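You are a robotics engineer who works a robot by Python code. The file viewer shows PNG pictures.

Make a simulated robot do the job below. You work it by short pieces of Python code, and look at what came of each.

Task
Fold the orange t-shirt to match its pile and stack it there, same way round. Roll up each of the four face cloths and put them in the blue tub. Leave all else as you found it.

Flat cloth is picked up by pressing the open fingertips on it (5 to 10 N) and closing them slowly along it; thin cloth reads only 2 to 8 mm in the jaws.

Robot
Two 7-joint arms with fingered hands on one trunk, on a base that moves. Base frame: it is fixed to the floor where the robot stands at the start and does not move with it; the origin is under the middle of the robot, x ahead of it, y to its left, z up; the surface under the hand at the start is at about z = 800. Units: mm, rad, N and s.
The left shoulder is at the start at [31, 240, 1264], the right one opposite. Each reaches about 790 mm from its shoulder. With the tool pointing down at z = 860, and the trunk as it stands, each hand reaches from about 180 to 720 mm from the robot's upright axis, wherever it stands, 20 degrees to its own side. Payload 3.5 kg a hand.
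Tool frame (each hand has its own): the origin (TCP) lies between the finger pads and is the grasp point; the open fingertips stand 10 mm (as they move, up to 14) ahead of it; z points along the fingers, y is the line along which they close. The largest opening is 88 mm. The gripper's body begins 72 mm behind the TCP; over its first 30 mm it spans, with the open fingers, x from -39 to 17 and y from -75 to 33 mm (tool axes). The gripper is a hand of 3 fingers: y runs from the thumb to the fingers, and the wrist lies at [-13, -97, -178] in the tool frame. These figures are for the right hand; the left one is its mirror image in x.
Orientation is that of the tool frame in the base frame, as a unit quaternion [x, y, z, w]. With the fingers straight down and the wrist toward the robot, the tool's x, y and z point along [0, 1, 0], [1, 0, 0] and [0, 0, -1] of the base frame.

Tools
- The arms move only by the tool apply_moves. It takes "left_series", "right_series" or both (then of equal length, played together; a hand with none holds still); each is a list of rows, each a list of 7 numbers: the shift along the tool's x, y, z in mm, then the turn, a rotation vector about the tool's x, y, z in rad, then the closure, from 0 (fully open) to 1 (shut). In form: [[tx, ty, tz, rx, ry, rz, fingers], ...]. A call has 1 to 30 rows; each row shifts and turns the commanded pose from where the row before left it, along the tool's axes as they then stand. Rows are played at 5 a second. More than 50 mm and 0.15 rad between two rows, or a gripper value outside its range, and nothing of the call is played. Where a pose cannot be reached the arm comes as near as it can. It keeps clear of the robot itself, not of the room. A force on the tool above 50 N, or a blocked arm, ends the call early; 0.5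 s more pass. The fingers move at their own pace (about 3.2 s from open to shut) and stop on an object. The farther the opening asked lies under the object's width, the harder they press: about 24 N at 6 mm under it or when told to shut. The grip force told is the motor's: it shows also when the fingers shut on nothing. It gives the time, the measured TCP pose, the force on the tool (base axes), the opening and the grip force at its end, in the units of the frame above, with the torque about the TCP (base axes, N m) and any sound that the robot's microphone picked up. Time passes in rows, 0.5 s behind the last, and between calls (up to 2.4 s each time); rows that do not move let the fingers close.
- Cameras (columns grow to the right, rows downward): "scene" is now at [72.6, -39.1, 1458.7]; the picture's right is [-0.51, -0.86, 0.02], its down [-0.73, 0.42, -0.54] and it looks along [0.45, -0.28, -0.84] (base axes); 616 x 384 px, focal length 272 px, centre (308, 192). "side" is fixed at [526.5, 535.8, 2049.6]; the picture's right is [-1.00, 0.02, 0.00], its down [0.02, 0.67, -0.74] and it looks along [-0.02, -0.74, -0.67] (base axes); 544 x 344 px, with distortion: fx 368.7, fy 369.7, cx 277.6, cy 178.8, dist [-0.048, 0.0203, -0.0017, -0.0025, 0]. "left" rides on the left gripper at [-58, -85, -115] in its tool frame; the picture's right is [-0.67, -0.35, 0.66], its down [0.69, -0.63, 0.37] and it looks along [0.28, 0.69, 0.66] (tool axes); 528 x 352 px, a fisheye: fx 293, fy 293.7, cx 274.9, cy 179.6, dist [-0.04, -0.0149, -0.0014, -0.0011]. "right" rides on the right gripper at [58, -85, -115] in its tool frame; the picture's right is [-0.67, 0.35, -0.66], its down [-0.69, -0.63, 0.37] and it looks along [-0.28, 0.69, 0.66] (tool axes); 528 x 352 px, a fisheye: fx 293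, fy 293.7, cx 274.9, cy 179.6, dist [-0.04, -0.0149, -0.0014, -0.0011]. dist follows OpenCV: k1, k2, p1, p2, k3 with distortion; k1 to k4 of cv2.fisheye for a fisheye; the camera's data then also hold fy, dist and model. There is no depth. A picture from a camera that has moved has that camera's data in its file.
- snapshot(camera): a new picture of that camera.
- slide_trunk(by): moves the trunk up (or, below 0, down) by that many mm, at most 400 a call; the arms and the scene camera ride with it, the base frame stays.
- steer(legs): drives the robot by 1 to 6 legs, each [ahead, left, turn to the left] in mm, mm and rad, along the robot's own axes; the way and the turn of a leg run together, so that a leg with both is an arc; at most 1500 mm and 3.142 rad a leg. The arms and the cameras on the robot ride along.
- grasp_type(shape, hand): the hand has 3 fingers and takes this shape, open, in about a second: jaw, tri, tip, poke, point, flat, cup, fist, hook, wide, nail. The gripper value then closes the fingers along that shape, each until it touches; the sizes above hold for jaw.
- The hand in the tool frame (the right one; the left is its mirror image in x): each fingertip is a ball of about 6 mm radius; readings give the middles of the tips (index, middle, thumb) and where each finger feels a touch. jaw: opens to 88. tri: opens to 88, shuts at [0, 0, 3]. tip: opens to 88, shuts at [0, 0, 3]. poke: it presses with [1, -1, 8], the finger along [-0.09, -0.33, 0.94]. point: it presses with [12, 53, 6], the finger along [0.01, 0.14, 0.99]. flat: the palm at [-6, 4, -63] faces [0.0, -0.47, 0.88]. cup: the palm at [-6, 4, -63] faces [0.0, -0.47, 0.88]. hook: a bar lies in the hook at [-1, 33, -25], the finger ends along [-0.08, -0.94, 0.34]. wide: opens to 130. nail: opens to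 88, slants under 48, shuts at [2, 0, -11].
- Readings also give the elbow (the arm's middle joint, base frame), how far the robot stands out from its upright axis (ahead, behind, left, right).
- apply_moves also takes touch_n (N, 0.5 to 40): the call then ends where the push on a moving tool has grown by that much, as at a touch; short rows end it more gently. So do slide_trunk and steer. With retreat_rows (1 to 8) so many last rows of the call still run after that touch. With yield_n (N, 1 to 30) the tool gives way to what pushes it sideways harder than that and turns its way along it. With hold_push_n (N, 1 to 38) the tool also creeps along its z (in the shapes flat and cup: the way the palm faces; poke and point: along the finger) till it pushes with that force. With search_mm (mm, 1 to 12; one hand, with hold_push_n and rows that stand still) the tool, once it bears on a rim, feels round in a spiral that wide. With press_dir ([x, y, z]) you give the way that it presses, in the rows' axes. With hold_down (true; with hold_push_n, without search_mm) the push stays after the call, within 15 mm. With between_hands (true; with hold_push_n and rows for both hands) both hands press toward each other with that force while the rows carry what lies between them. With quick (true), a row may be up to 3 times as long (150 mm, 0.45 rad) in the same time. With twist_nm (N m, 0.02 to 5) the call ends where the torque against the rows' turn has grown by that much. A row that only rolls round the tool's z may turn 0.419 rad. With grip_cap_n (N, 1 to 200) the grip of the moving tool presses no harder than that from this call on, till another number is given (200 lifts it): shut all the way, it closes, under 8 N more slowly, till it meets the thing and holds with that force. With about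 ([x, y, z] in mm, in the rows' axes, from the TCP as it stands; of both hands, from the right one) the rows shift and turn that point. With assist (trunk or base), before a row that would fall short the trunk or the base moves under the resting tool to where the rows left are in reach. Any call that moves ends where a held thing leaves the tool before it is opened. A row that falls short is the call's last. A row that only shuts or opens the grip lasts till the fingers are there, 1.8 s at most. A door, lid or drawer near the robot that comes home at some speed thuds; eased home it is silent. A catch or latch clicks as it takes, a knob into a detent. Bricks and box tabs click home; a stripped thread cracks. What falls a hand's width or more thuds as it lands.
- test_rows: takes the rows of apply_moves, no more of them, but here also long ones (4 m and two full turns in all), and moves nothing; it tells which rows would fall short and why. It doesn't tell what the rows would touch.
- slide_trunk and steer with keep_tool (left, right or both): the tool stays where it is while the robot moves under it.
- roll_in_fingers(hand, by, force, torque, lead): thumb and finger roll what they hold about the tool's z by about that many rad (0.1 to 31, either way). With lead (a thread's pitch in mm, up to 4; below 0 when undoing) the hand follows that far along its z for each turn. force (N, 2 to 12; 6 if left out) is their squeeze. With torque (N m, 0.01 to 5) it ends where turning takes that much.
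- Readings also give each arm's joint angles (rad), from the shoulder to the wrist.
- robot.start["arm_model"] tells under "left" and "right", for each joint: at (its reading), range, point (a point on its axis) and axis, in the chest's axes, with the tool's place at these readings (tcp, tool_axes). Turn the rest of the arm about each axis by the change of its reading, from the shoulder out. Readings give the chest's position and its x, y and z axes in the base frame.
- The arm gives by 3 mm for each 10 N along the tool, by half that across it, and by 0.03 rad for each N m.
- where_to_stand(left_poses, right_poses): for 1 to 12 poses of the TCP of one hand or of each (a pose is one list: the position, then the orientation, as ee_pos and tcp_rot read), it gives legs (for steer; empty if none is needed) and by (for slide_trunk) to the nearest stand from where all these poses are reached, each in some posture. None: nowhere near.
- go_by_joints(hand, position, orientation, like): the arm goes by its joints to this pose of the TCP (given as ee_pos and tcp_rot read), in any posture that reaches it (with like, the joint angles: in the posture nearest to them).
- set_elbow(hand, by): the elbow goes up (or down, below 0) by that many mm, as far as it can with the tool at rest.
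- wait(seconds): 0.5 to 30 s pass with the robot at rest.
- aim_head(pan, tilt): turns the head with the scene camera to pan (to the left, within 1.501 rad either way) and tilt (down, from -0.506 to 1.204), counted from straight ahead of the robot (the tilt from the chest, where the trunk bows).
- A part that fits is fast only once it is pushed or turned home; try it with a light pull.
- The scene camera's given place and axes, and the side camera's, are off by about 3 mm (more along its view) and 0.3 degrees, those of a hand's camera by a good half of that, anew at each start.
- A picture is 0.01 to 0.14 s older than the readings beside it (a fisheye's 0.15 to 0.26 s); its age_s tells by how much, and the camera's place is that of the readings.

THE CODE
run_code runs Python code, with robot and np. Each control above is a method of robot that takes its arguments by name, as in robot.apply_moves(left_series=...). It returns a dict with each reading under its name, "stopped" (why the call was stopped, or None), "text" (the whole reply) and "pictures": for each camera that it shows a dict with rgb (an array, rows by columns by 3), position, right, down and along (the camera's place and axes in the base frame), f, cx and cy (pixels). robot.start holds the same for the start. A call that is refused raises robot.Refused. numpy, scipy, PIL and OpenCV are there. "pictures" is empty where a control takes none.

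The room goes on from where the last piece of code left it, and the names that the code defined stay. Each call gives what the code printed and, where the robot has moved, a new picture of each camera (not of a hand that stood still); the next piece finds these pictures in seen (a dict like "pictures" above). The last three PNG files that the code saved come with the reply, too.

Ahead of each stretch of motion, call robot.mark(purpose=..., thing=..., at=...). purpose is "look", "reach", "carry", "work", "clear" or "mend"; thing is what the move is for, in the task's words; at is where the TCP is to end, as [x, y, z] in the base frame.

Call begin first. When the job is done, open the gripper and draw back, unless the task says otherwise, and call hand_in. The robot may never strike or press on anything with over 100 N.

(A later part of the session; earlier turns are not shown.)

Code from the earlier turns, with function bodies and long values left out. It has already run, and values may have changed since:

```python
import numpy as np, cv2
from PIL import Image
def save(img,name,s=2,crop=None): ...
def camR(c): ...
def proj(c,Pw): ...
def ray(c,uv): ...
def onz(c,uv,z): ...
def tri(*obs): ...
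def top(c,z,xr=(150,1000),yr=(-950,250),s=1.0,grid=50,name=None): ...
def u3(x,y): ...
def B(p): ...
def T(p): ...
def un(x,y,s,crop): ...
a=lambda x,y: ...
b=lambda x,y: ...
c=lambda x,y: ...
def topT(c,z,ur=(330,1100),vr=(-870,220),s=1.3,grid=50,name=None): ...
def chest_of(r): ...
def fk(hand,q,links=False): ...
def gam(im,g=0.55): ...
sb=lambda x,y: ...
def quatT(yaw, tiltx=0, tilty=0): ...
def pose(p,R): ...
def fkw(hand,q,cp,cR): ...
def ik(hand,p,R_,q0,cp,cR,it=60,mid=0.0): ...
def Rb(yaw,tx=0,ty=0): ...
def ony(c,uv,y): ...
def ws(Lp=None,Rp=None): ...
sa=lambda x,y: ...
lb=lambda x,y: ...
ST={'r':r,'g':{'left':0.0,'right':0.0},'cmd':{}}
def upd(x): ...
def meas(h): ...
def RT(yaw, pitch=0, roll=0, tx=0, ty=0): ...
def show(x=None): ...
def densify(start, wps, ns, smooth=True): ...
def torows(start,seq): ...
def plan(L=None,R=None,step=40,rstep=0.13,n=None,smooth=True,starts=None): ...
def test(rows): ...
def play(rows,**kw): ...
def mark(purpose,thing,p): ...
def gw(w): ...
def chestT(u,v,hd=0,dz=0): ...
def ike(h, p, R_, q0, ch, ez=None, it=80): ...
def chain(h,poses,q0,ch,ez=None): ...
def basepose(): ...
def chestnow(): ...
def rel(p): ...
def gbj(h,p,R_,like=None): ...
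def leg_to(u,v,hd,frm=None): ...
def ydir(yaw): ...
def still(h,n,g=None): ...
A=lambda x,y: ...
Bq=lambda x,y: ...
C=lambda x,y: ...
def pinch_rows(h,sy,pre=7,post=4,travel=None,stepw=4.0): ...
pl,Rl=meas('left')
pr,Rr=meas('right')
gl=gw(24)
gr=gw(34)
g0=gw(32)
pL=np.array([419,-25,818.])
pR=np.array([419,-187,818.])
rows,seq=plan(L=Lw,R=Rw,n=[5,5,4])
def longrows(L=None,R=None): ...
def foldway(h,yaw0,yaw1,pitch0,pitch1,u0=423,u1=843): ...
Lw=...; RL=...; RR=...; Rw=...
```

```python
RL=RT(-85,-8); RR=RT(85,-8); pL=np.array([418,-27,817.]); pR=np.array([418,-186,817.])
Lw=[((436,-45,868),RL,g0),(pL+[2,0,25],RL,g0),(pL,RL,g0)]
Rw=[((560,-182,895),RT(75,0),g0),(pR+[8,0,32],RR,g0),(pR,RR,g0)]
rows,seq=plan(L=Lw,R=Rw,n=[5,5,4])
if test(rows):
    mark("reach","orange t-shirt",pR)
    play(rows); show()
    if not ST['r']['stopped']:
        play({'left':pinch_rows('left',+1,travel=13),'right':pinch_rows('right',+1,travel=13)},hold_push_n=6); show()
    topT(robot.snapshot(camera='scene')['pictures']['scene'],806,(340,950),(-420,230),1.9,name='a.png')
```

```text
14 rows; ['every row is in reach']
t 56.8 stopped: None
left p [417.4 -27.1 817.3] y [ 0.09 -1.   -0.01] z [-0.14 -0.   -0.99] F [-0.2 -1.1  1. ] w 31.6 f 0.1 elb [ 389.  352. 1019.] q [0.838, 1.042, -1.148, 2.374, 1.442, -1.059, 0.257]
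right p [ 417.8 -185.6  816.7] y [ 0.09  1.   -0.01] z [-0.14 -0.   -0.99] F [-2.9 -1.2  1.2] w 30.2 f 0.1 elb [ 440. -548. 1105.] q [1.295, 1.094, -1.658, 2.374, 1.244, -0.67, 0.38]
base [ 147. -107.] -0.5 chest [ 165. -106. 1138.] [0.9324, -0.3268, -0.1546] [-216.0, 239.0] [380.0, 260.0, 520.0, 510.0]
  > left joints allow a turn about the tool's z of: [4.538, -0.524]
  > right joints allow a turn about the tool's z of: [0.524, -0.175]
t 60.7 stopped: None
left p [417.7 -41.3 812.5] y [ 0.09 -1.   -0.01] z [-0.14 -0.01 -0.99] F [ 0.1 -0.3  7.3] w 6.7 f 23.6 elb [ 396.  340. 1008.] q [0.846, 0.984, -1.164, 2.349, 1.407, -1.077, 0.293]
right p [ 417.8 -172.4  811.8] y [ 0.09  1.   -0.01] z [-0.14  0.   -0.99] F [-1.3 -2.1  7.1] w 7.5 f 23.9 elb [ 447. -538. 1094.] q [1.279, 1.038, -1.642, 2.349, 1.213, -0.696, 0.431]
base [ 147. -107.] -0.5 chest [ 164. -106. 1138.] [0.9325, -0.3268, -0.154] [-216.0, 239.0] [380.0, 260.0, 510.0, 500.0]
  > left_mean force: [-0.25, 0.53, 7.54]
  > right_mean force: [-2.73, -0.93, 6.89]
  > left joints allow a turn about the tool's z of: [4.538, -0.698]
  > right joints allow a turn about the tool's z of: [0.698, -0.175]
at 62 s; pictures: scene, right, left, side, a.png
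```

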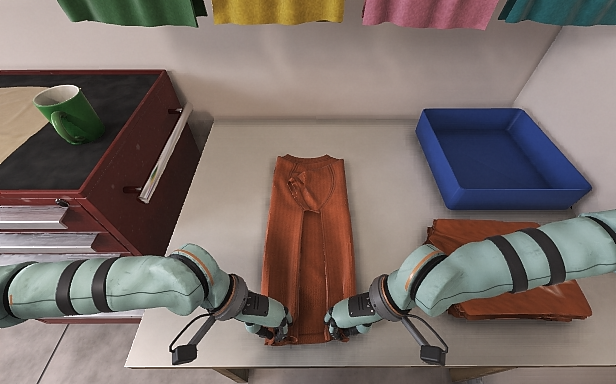

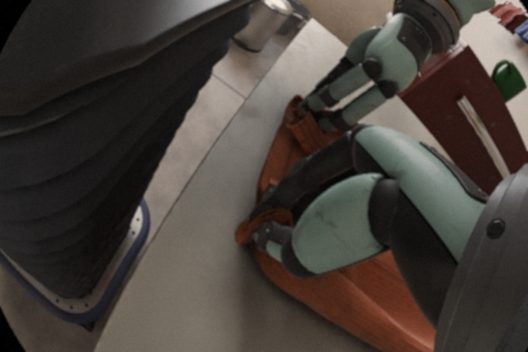

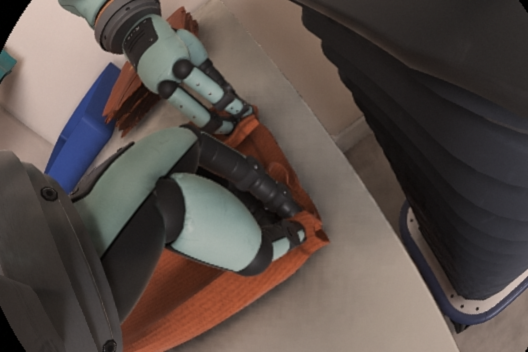

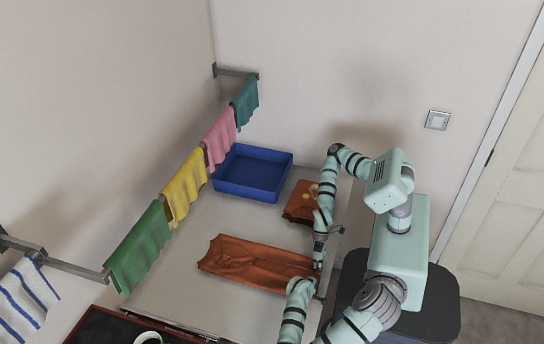

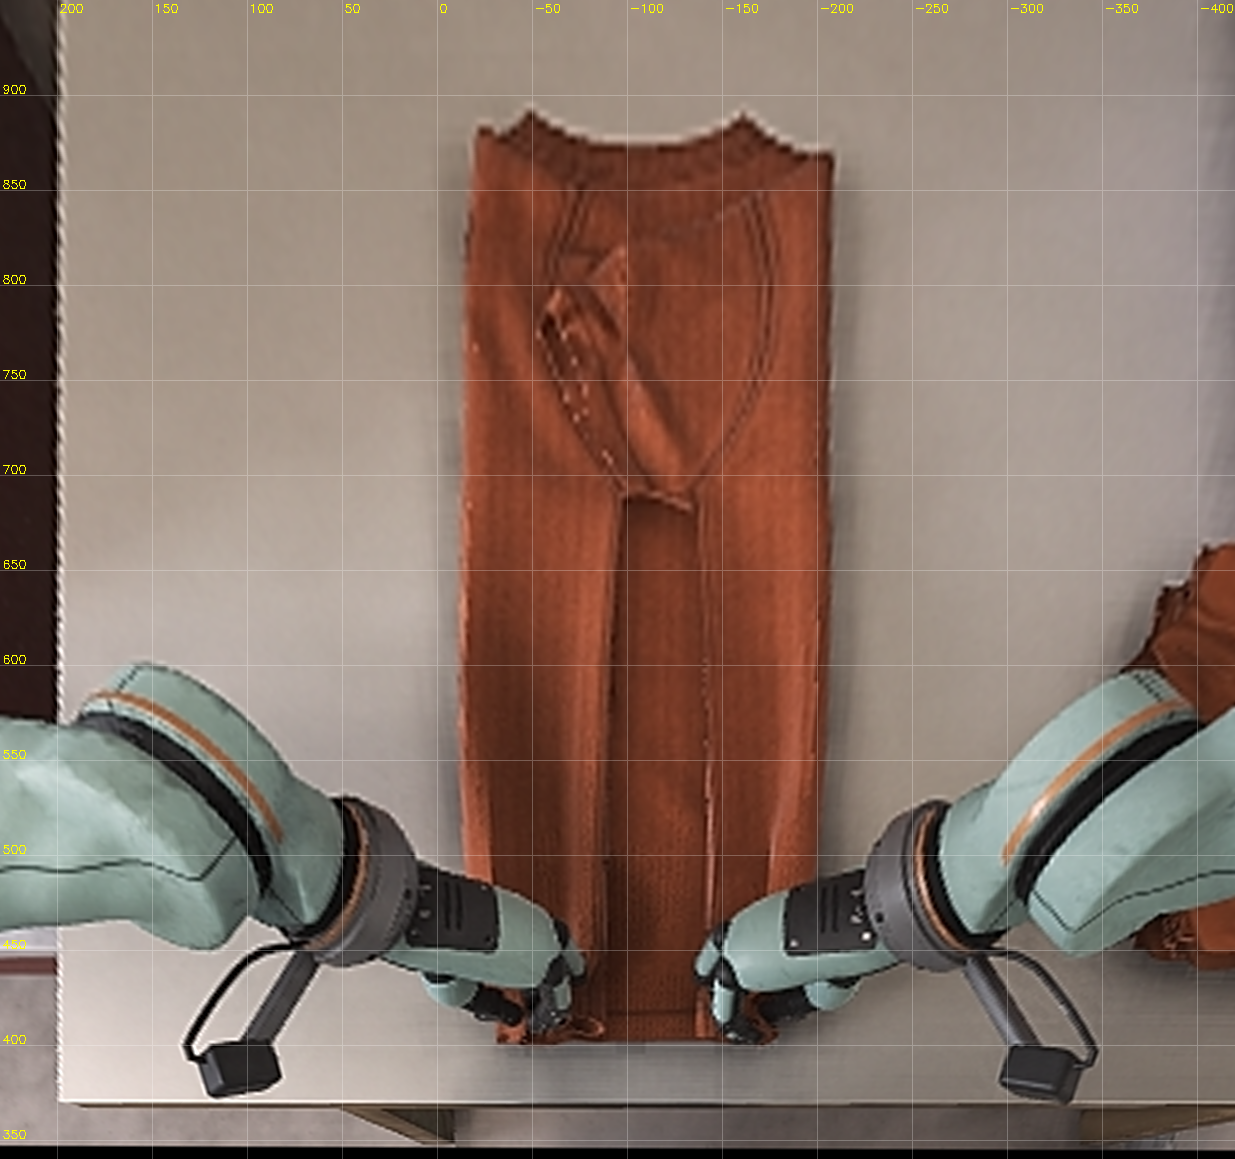

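```python
def foldway(h,yaw0,yaw1,pitch0,pitch1,u0=418,u1=850):
    W=[];sg=1 if h=='left' else -1
    for th in (15,40,67,95,120,145,165,180):
        t=np.radians(th); f=th/180
        v=(-41 if h=='left' else -173)-6*f
        W.append((((u0+u1)/2-(u1-u0)/2*np.cos(t)*(1-0.10*np.sin(t)),v,813+24*f+172*np.sin(t)),RT(-sg*(yaw0+(yaw1-yaw0)*f),pitch0+(pitch1-pitch0)*max(0,(f-.25)/.75)),1))
    return W
Lw=foldway('left',85,58,-8,15); Rw=foldway('right',85,58,-8,15)
rows,seq=plan(L=Lw,R=Rw,n=[3,4,4,4,4,4,3,4])
if test(rows):
    mark("work","orange t-shirt",Rw[-1][0])
    play(rows); show()
    topT(robot.snapshot(camera='scene')['pictures']['scene'],812,(560,950),(-320,100),2.8,name='a.png')
```

```text
30 rows; ['every row is in reach']
t 68.7 stopped: None
left p [850.2 -44.8 834.9] y [ 0.51 -0.85  0.13] z [ 0.25  0.01 -0.97] F [-0.8 -1.4 -0.8] w 4.9 f 24.3 elb [ 504.  166. 1039.] q [1.283, 0.436, -0.935, 0.799, 1.599, -0.82, -0.461]
right p [ 850.1 -178.2  835.9] y [0.51 0.85 0.14] z [ 0.26 -0.   -0.97] F [-1.1  0.2  0.2] w 5.8 f 23.5 elb [ 512. -391. 1077.] q [1.422, 0.522, -1.36, 0.81, 1.977, -0.611, -0.571]
base [ 147. -107.] -0.5 chest [ 167. -106. 1138.] [0.9322, -0.3267, -0.1557] [-216.0, 239.0] [740.0, 260.0, 350.0, 350.0]
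  > left joints allow a turn about the tool's z of: [0.175, -0.175]
  > right joints allow a turn about the tool's z of: [0.0, -0.175]
at 69 s; pictures: scene, right, left, side, a.png
```

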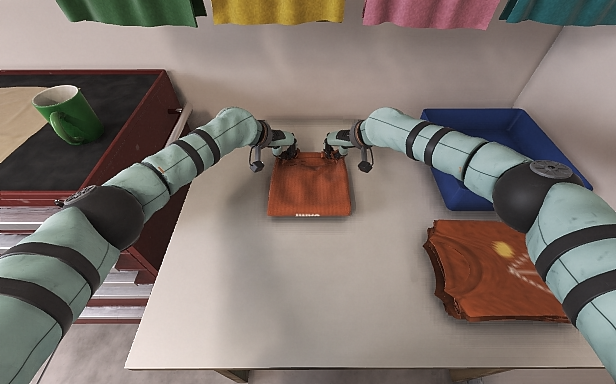

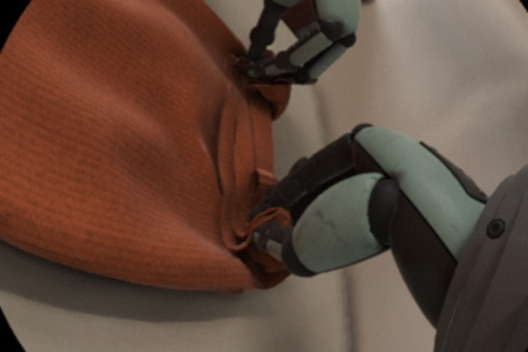

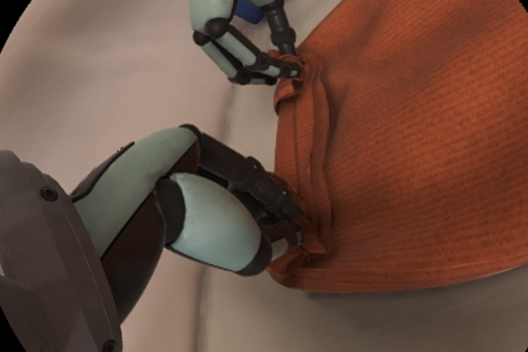

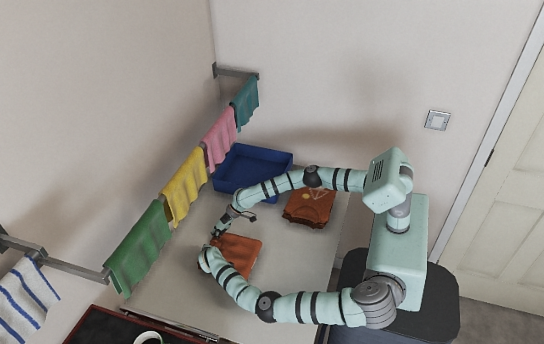

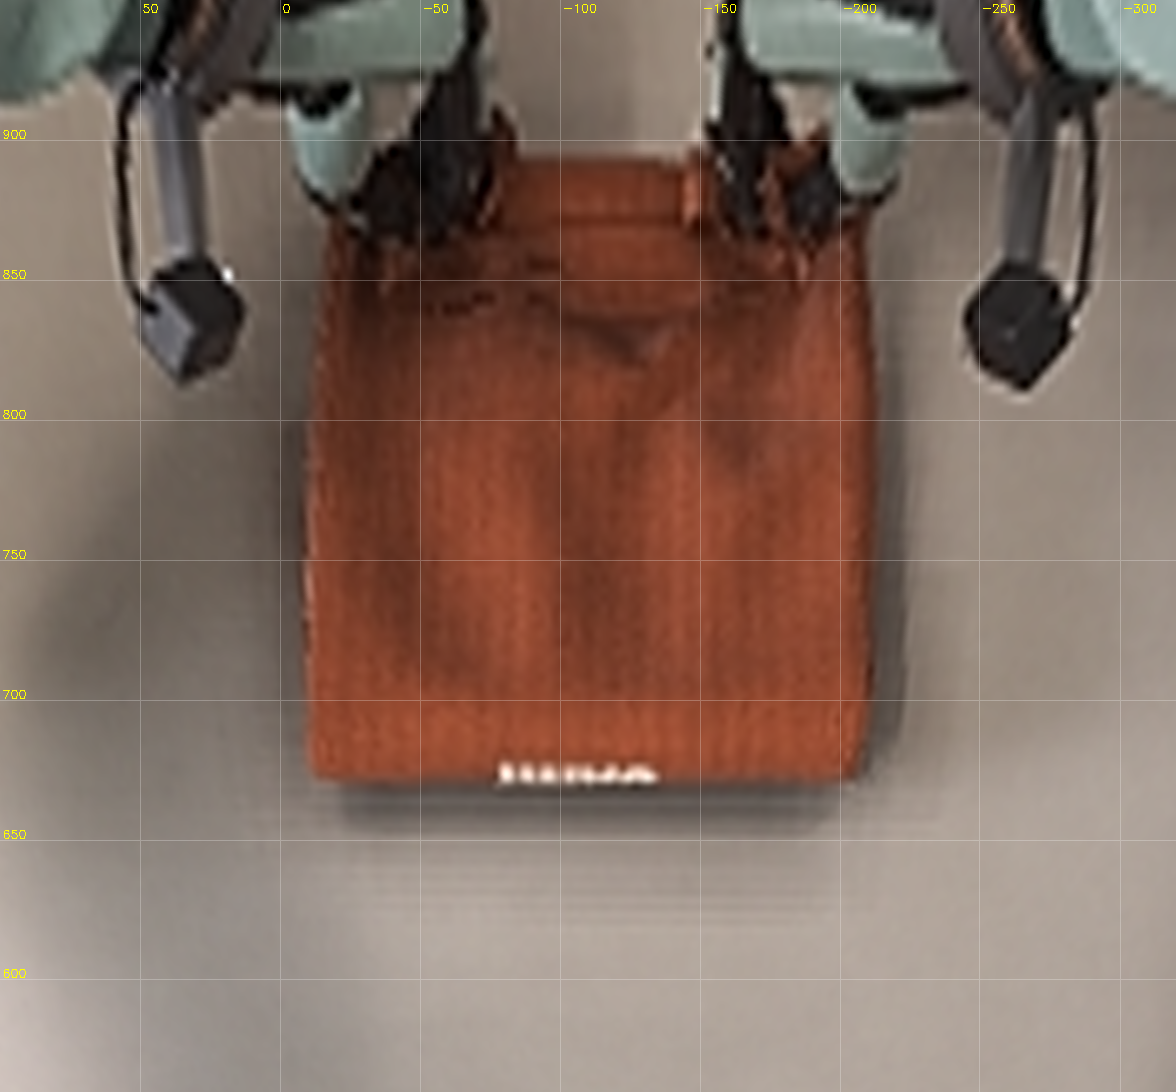

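```python
save(gam(seen['left']['rgb'],.7),'a.png',4,(180,20,420,330))
save(gam(seen['right']['rgb'],.7),'b.png',4,(120,20,360,330))
im=np.hstack([topT(seen['left'],808,(640,980),(-260,40),2.5),topT(seen['right'],808,(640,980),(-260,40),2.5)]); Image.fromarray(gam(im,.7)).save('c.png')
```

```text
at 69 s; pictures: a.png, b.png, c.png
```

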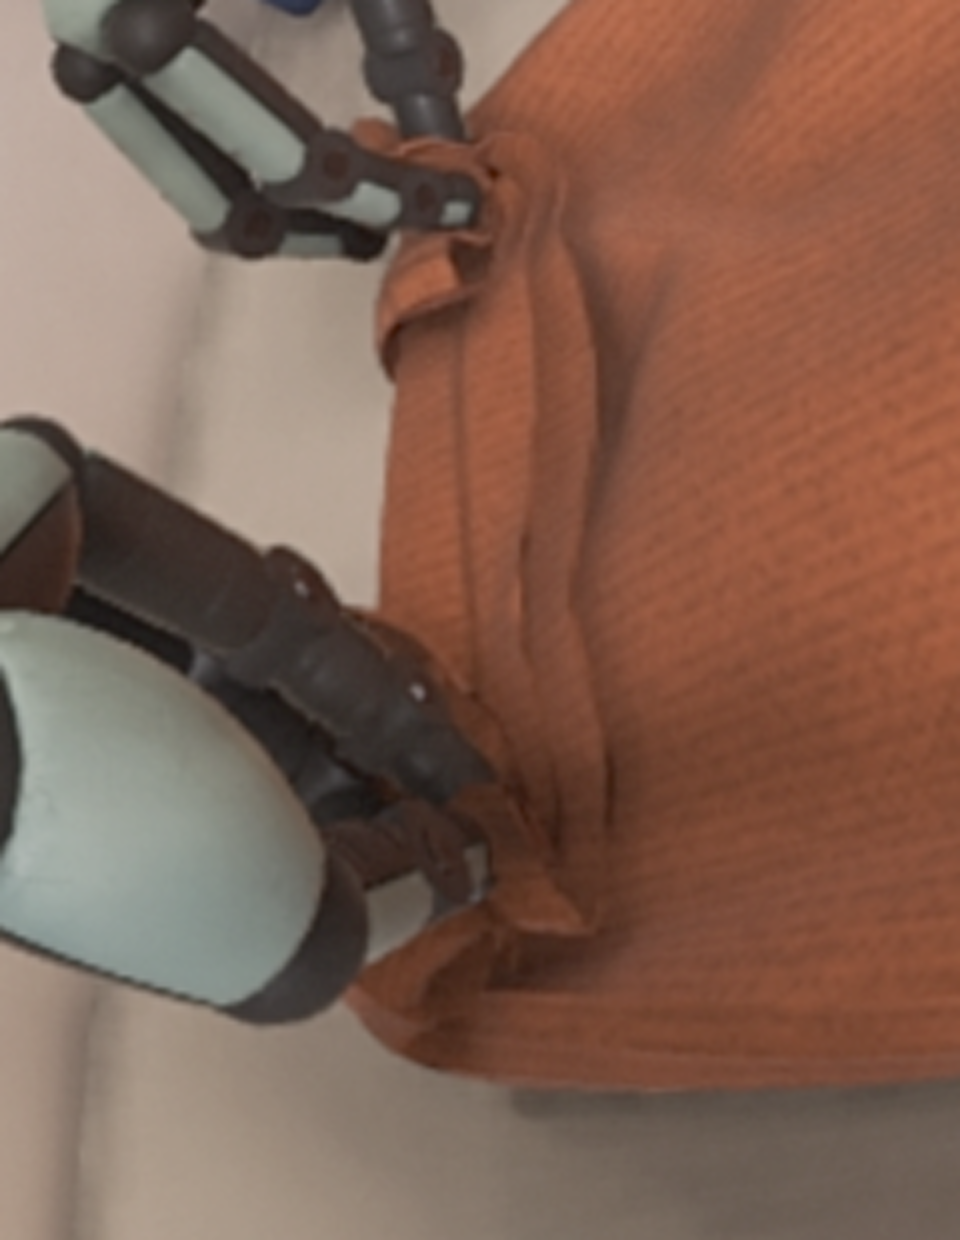

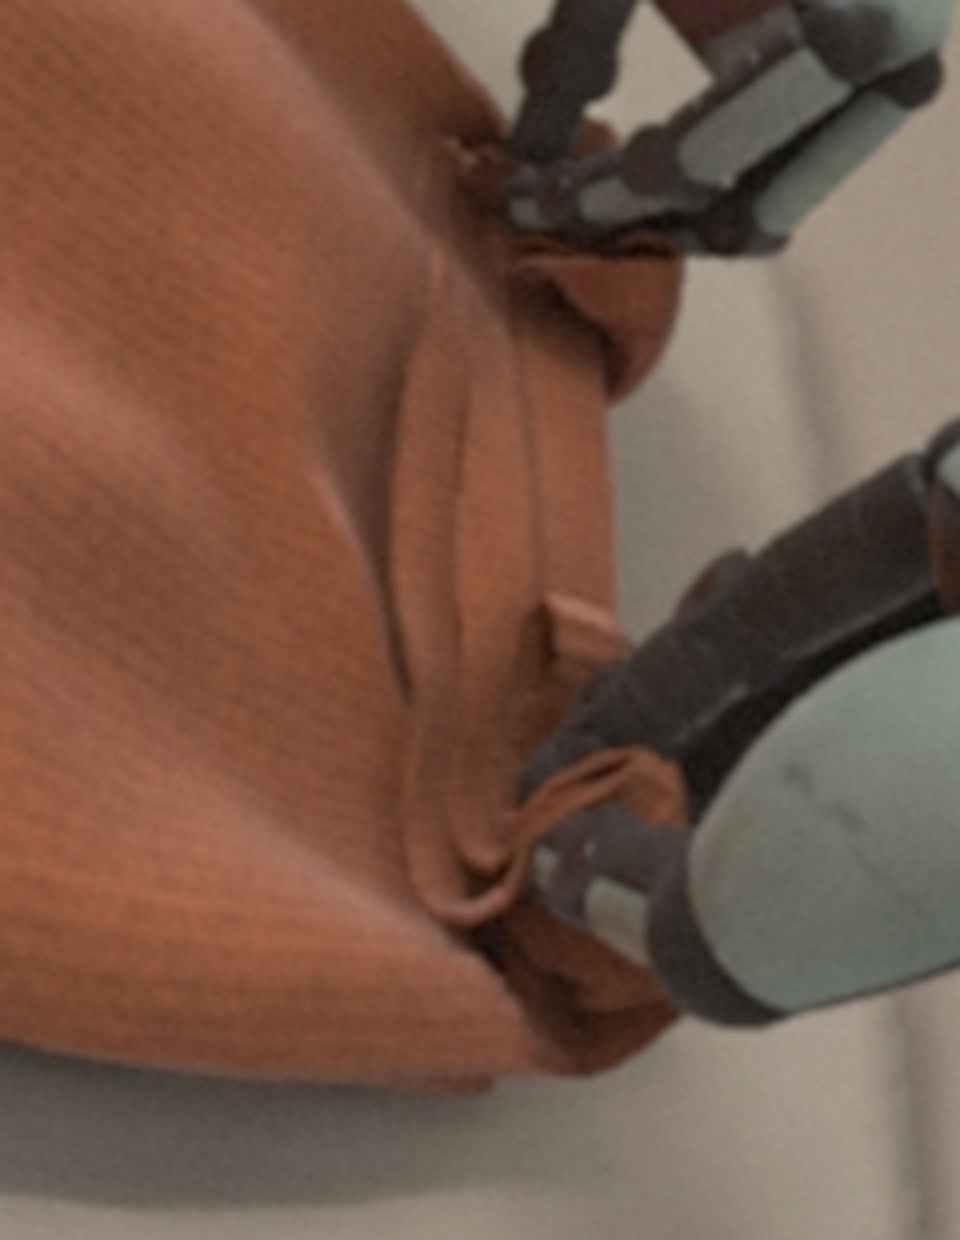

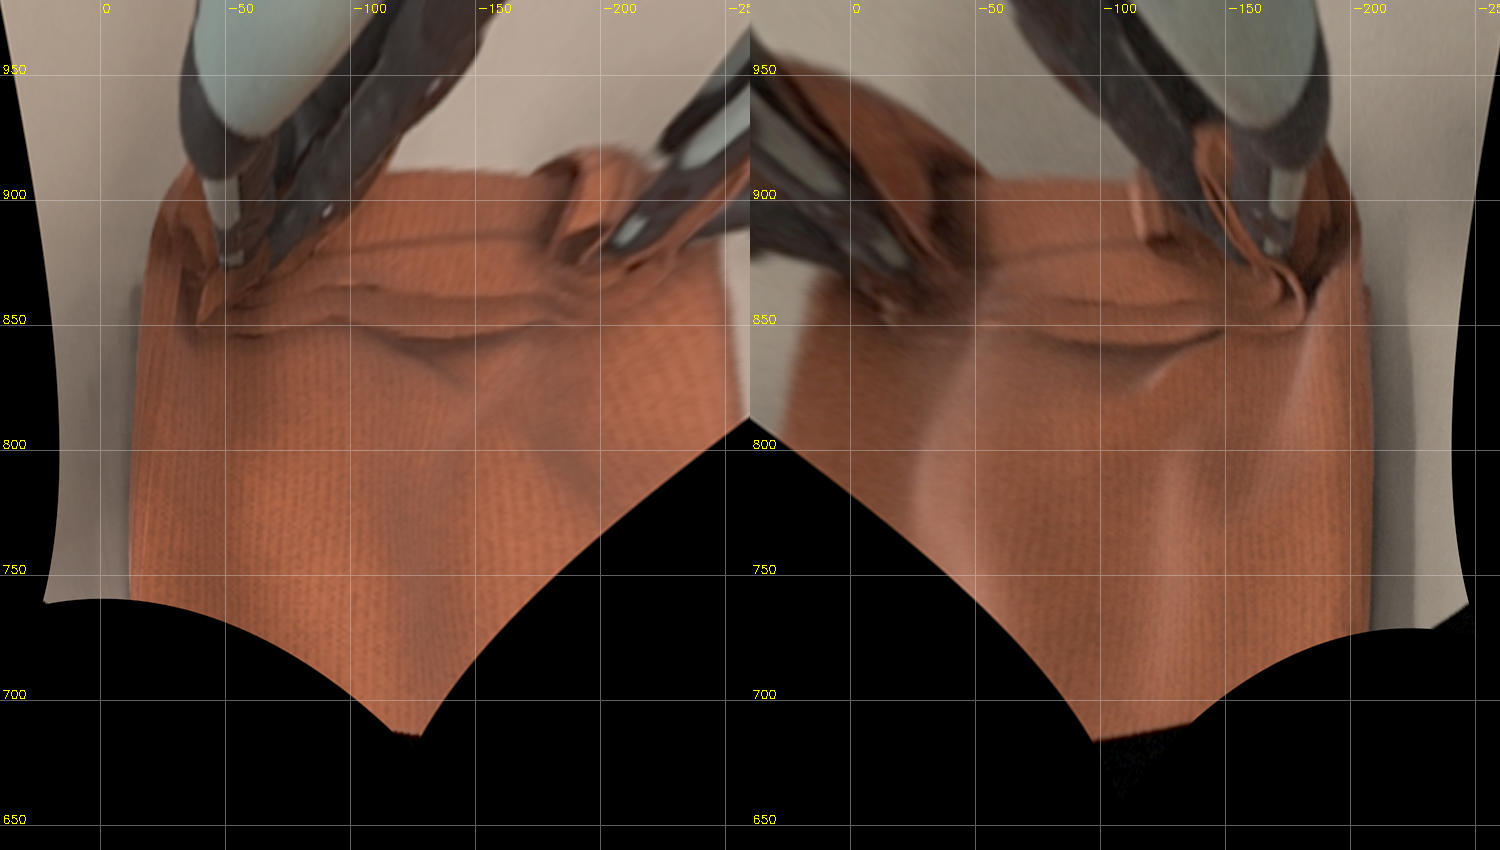

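```python
path=[(835,895,12),(785,970,8),(715,1008,3),(672,1010,0),(715,982,0),(765,925,0),(792,870,0),(798,838,0)]
Lw=[((u,-46,z),RT(-60,pt),1) for u,z,pt in path]; Rw=[((u,-178,z),RT(60,pt),1) for u,z,pt in path]
rows,seq=plan(L=Lw,R=Rw,n=[3,3,3,3,4,4,3,3])
if test(rows):
    mark("mend","orange t-shirt",Rw[-1][0])
    play(rows); show()
    topT(robot.snapshot(camera='scene')['pictures']['scene'],812,(560,950),(-320,100),2.8,name='a.png')
```

```text
26 rows; ['every row is in reach']
t 74.8 stopped: None
left p [797.4 -47.1 837.7] y [ 0.5  -0.87  0.  ] z [ 0. -0. -1.] F [-0.3 -0.7  1.4] w 4.9 f 24.0 elb [ 505.  181. 1046.] q [1.288, 0.492, -0.953, 0.902, 1.792, -1.101, -0.272]
right p [ 797.3 -178.7  837.7] y [0.5  0.87 0.  ] z [ 0. -0. -1.] F [-2.3  0.6  1.6] w 5.2 f 23.8 elb [ 513. -405. 1091.] q [1.456, 0.585, -1.396, 0.915, 2.154, -0.869, -0.401]
base [ 147. -107.] -0.5 chest [ 167. -106. 1138.] [0.9322, -0.3267, -0.1555] [-216.0, 239.0] [690.0, 260.0, 360.0, 370.0]
  > left joints allow a turn about the tool's z of: [0.349, -2.094]
  > right joints allow a turn about the tool's z of: [0.349, -0.349]
at 75 s; pictures: scene, right, left, side, a.png
```

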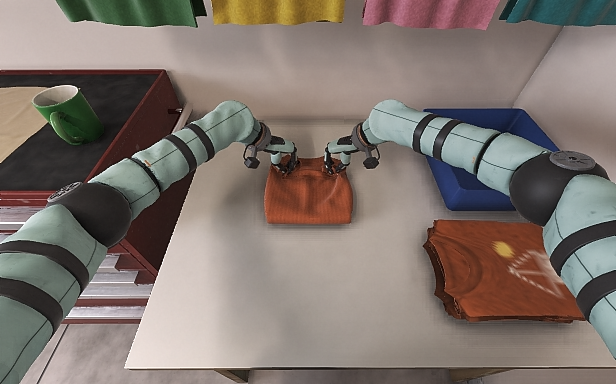

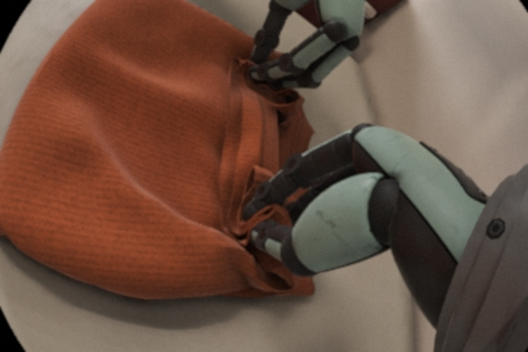

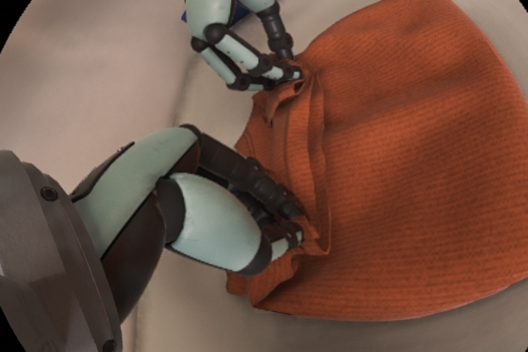

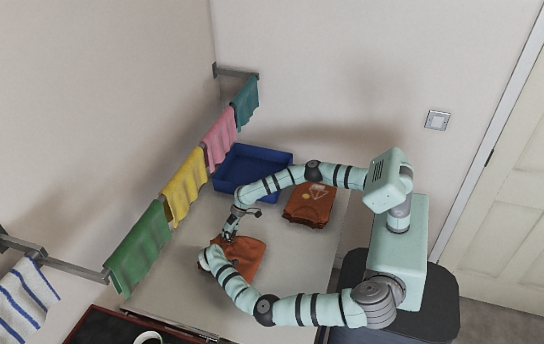

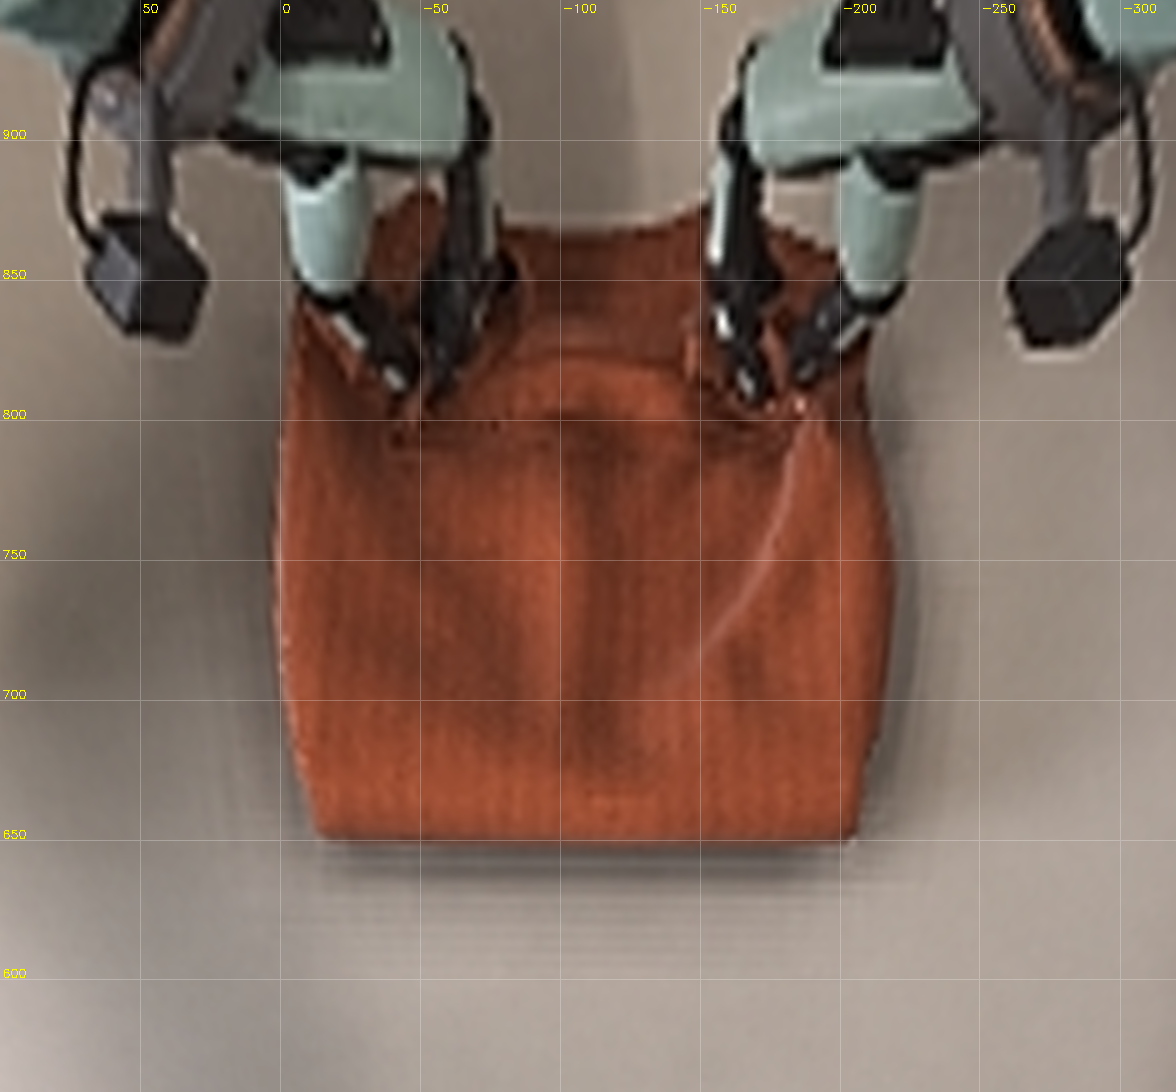

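```python
pl,Rl=meas('left'); pr,Rr=meas('right'); g1=gw(40)
Lw=[(pl+[0,3,0],None,g1),(pl+[-4,3,22],None,g1),(pl+[-36,0,30],RT(-70,5),g1)]
Rw=[(pr+[0,-3,0],None,g1),(pr+[-4,-3,22],None,g1),(pr+[-36,0,30],RT(70,5),g1)]
rows,seq=plan(L=Lw,R=Rw,n=[6,3,3])
if test(rows):
    mark("clear","orange t-shirt",Rw[-1][0])
    play(rows); show()
    topT(robot.snapshot(camera='scene')['pictures']['scene'],820,(560,950),(-320,100),2.8,name='a.png')
```

```text
12 rows; ['every row is in reach']
t 79.8 stopped: None
left p [761.6 -46.  867. ] y [ 0.34 -0.94  0.03] z [ 0.09 -0.   -1.  ] F [ 0.2 -1.2 -0.1] w 37.1 f 0.1 elb [ 494.  226. 1051.] q [1.248, 0.641, -0.967, 1.223, 1.796, -1.119, -0.281]
right p [ 761.2 -178.8  867.9] y [0.34 0.94 0.03] z [ 0.09  0.   -1.  ] F [-2.5  0.1  1.5] w 38.3 f 0.0 elb [ 501. -451. 1109.] q [1.452, 0.747, -1.375, 1.234, 2.072, -0.841, -0.422]
base [ 147. -107.] -0.5 chest [ 167. -106. 1139.] [0.9323, -0.3267, -0.155] [-216.0, 239.0] [650.0, 260.0, 410.0, 410.0]
  > left joints allow a turn about the tool's z of: [0.698, -2.793]
  > right joints allow a turn about the tool's z of: [0.175, -0.698]
at 80 s; pictures: scene, right, left, side, a.png
```

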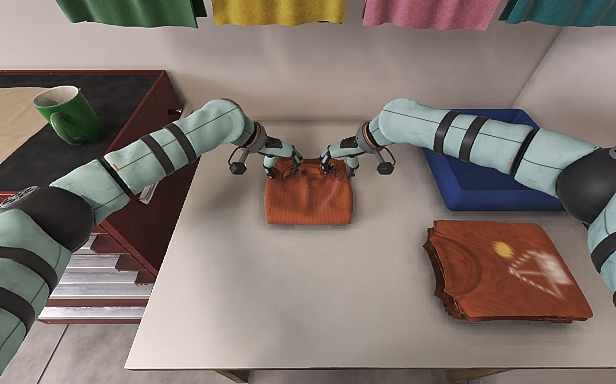

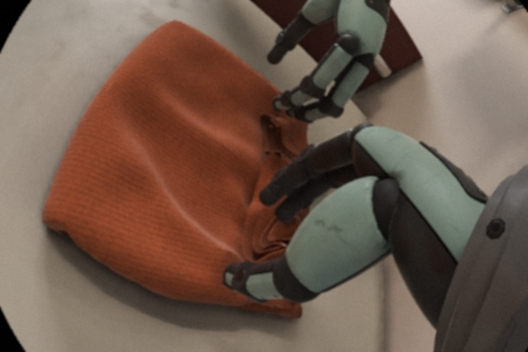

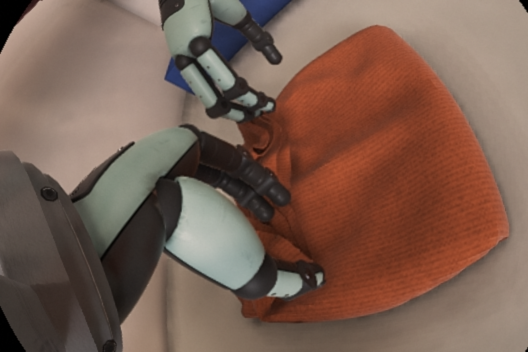

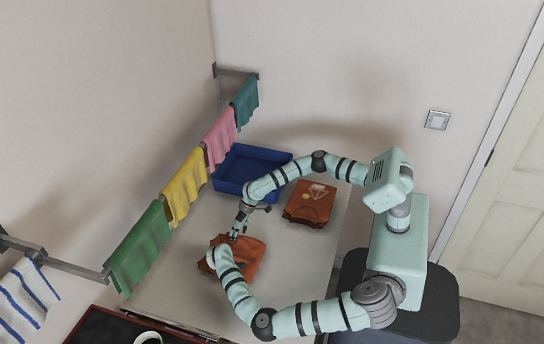

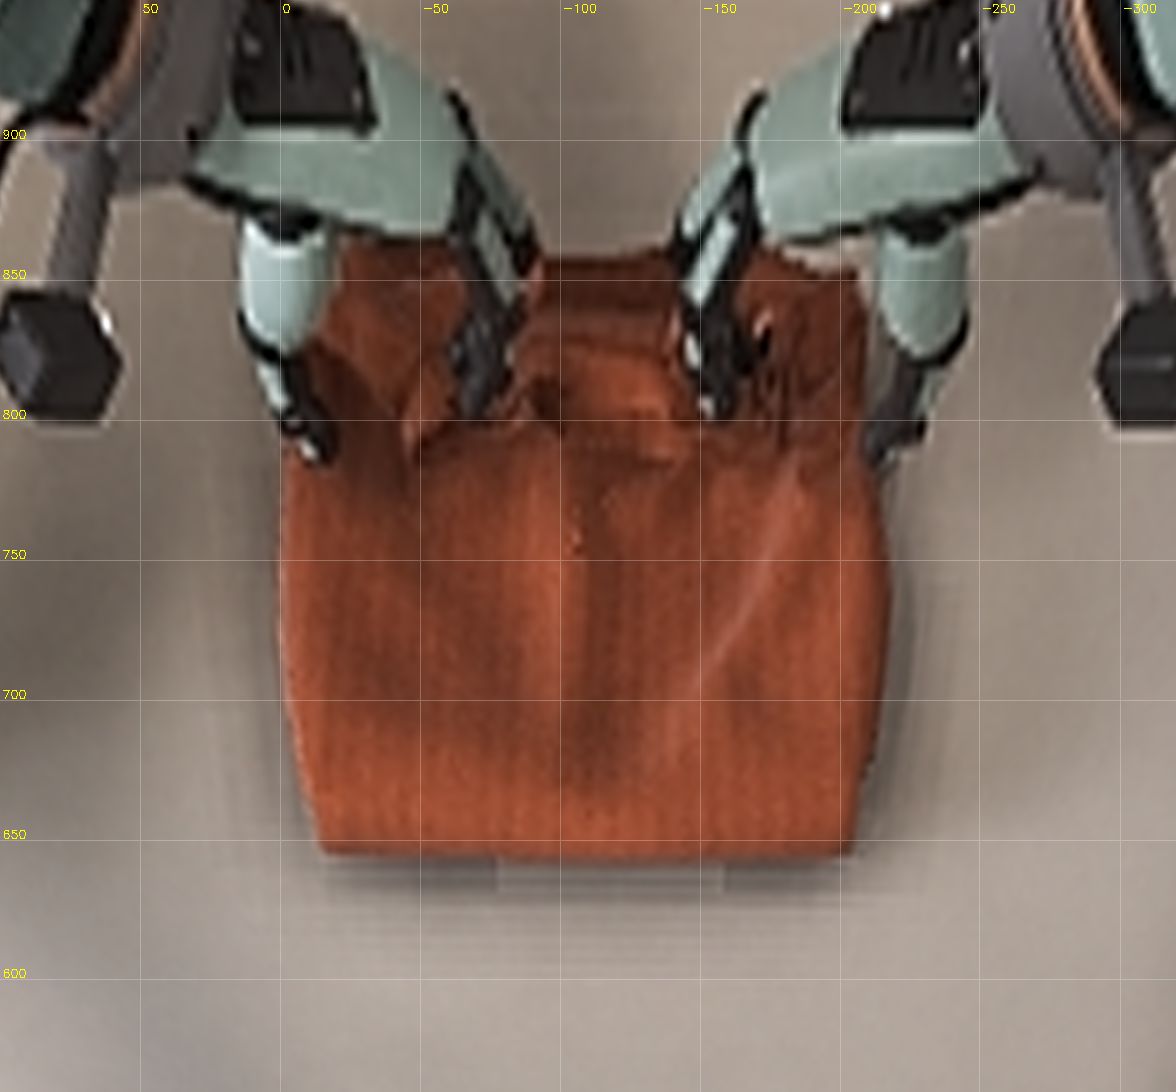

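```python
from scipy.ndimage import gaussian_filter, uniform_filter
def sweep(c1,c2,ur,vr,zs,s=1.0,win=9):
    sc_=[]
    for z in zs:
        a_=topT(c1,z,ur,vr,s,grid=0).astype(float)[...,0]; b_=topT(c2,z,ur,vr,s,grid=0).astype(float)[...,0]
        a_=gaussian_filter(a_,.8)-gaussian_filter(a_,5); b_=gaussian_filter(b_,.8)-gaussian_filter(b_,5)
        g=lambda x:gaussian_filter(x,win)
        sc_.append(g(a_*b_)/np.sqrt(g(a_*a_)*g(b_*b_)+1e-3))
    sc_=np.array(sc_); return np.array(zs)[sc_.argmax(0)],sc_.max(0)
Z,Q=sweep(seen['left'],seen['right'],(640,900),(-230,10),np.arange(800,850,1.),1.0,7)
print('     '+' '.join('%4d'%v for v in range(0,-230,-15)))
for u in range(880,640,-15): print(u,' ',' '.join(('%4d'%Z[900-u,10-v] if Q[900-u,10-v]>.45 else '   .') for v in range(0,-230,-15)))
save(gam(seen['left']['rgb'],.7),'a.png',4,(200,60,420,340))
save(gam(seen['right']['rgb'],.7),'b.png',4,(120,60,340,340))
```

```text
0  -15  -30  -45  -60  -75  -90 -105 -120 -135 -150 -165 -180 -195 -210 -225
880      .    .    .    .    .    .    .    .    .    .    .    .    .    .    .    .
865      .    .    .    .    .    .    .    .    .    .    .    .    .    .    .    .
850      .    .    .    .    .    .    .    .    .    .    .    .    .    .    .  848
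835      .    .  808    .    .    .    .    .    .    .    .  824    .    .    .    .
820      .    .  831  847    .    .    .    .    .    .    .    .    .    .    .  829
805      .    .  822  848    .    .    .    .    .    .    .    .    .  844    .  800
790      .    .  834    .    .  811    .    .    .    .    .    .    .    .    .    .
775      .    .    .    .  822  826  825  830  836  821  818  807    .    .  818  825
760    830    .    .    .  823    .  825  828  822  821    .    .  836    .  827  826
745    828    .    .    .    .    .  827  828  827    .    .    .  834  833    .  826
730    828    .  833    .    .  821  821  827  824    .    .    .  832  832  824  824
715    829    .  833    .    .  821  822  826  824    .    .  828  831  830  824  824
700    830    .  833  830    .  824  825  826    .    .  829  829  829    .  824  837
685      .  830    .    .  847    .  842  826  821    .  831  830    .    .  823  820
670    838    .    .    .    .    .  845  846    .    .    .    .    .    .    .  819
655    839  841  843    .    .  839  848    .    .    .  800  801  800  807    .    .
at 80 s; pictures: a.png, b.png
```

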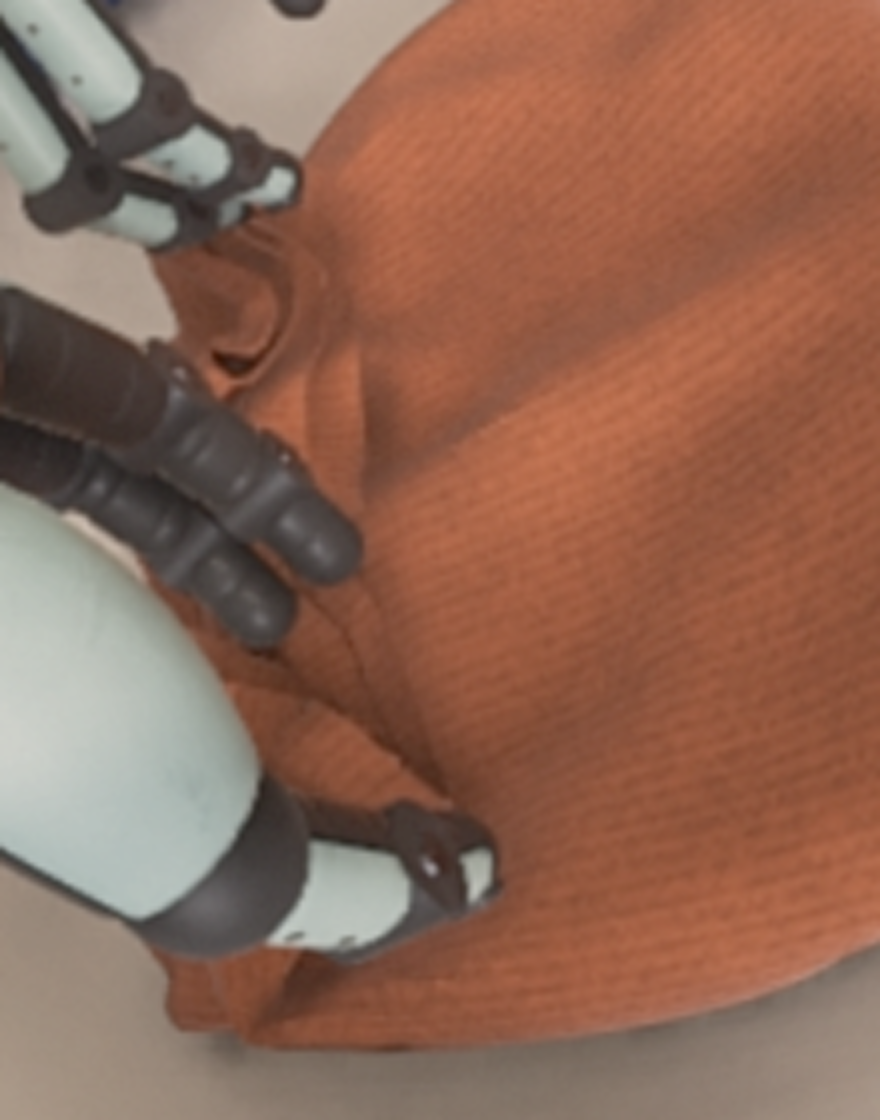

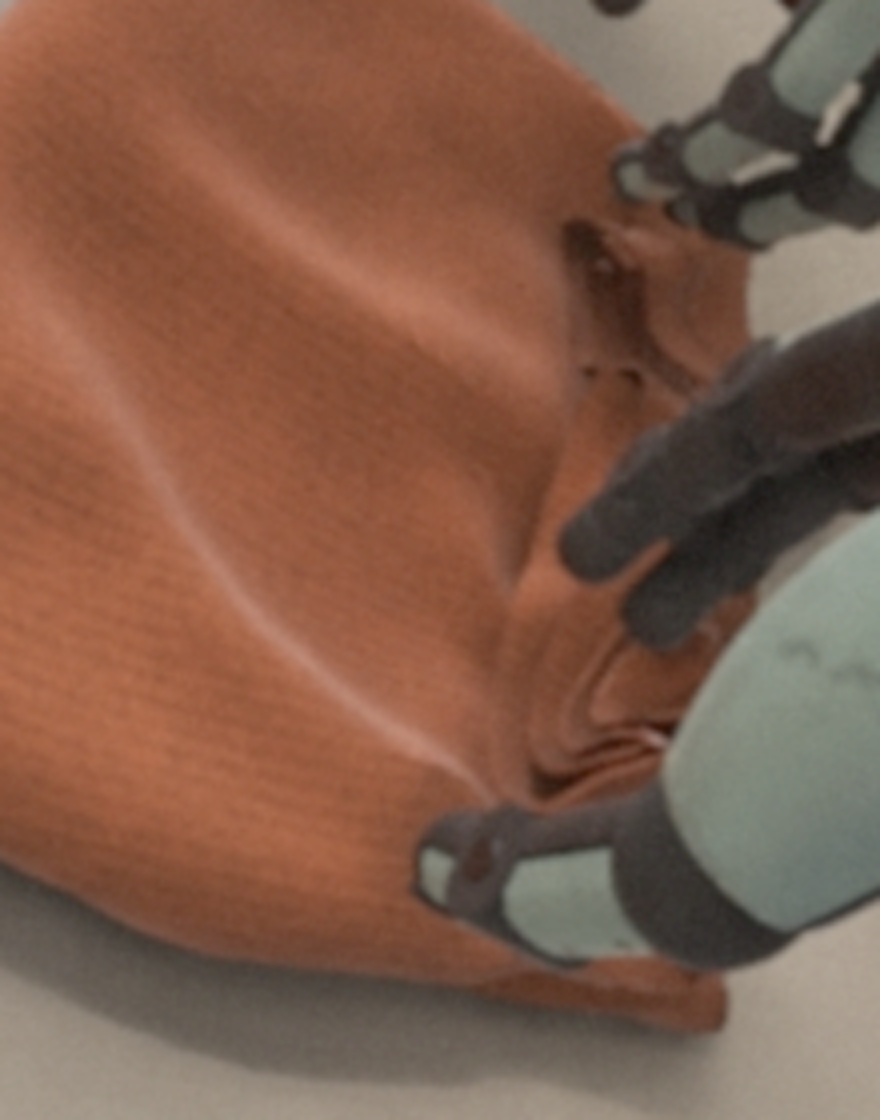

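```python
g1=gw(28)
Lw=[((762,-54,831),RT(-72,6),g1),((825,-52,831),RT(-68,14),g1),((880,-48,831),RT(-62,26),g1),((850,-40,885),RT(-50,16),g1),((740,-35,905),RT(-30,3),gw(40))]
Rw=[((762,-170,831),RT(72,6),g1),((825,-172,831),RT(68,14),g1),((880,-176,831),RT(62,26),g1),((850,-180,885),RT(52,16),g1),((740,-185,905),RT(40,3),gw(40))]
rows,seq=plan(L=Lw,R=Rw,n=[4,6,5,3,5])
if test(rows):
    mark("work","orange t-shirt",Rw[2][0])
    play(rows); show()
    topT(robot.snapshot(camera='scene')['pictures']['scene'],818,(560,950),(-320,100),2.8,name='a.png')
```

```text
23 rows; ['every row is in reach']
t 84.9 stopped: None
left p [739.8 -35.3 905.7] y [ 0.87 -0.5   0.05] z [ 0.05 -0.   -1.  ] F [ 1.  -0.7 -0.3] w 39.1 f 0.2 elb [ 487.  261. 1072.] q [1.271, 0.78, -1.037, 1.642, 1.264, -1.251, 0.981]
right p [ 740.1 -184.8  905.2] y [0.77 0.64 0.04] z [ 0.05  0.   -1.  ] F [0.1 0.3 0.5] w 38.6 f 0.0 elb [ 497. -460. 1203.] q [1.794, 0.876, -1.813, 1.604, 1.463, -0.583, 0.794]
base [ 147. -107.] -0.5 chest [ 167. -106. 1137.] [0.9321, -0.3267, -0.1562] [-216.0, 239.0] [650.0, 260.0, 440.0, 430.0]
  > left joints allow a turn about the tool's z of: [1.745, -1.571]
  > right joints allow a turn about the tool's z of: [2.269, 0.0]
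at 85 s; pictures: scene, right, left, side, a.png
```

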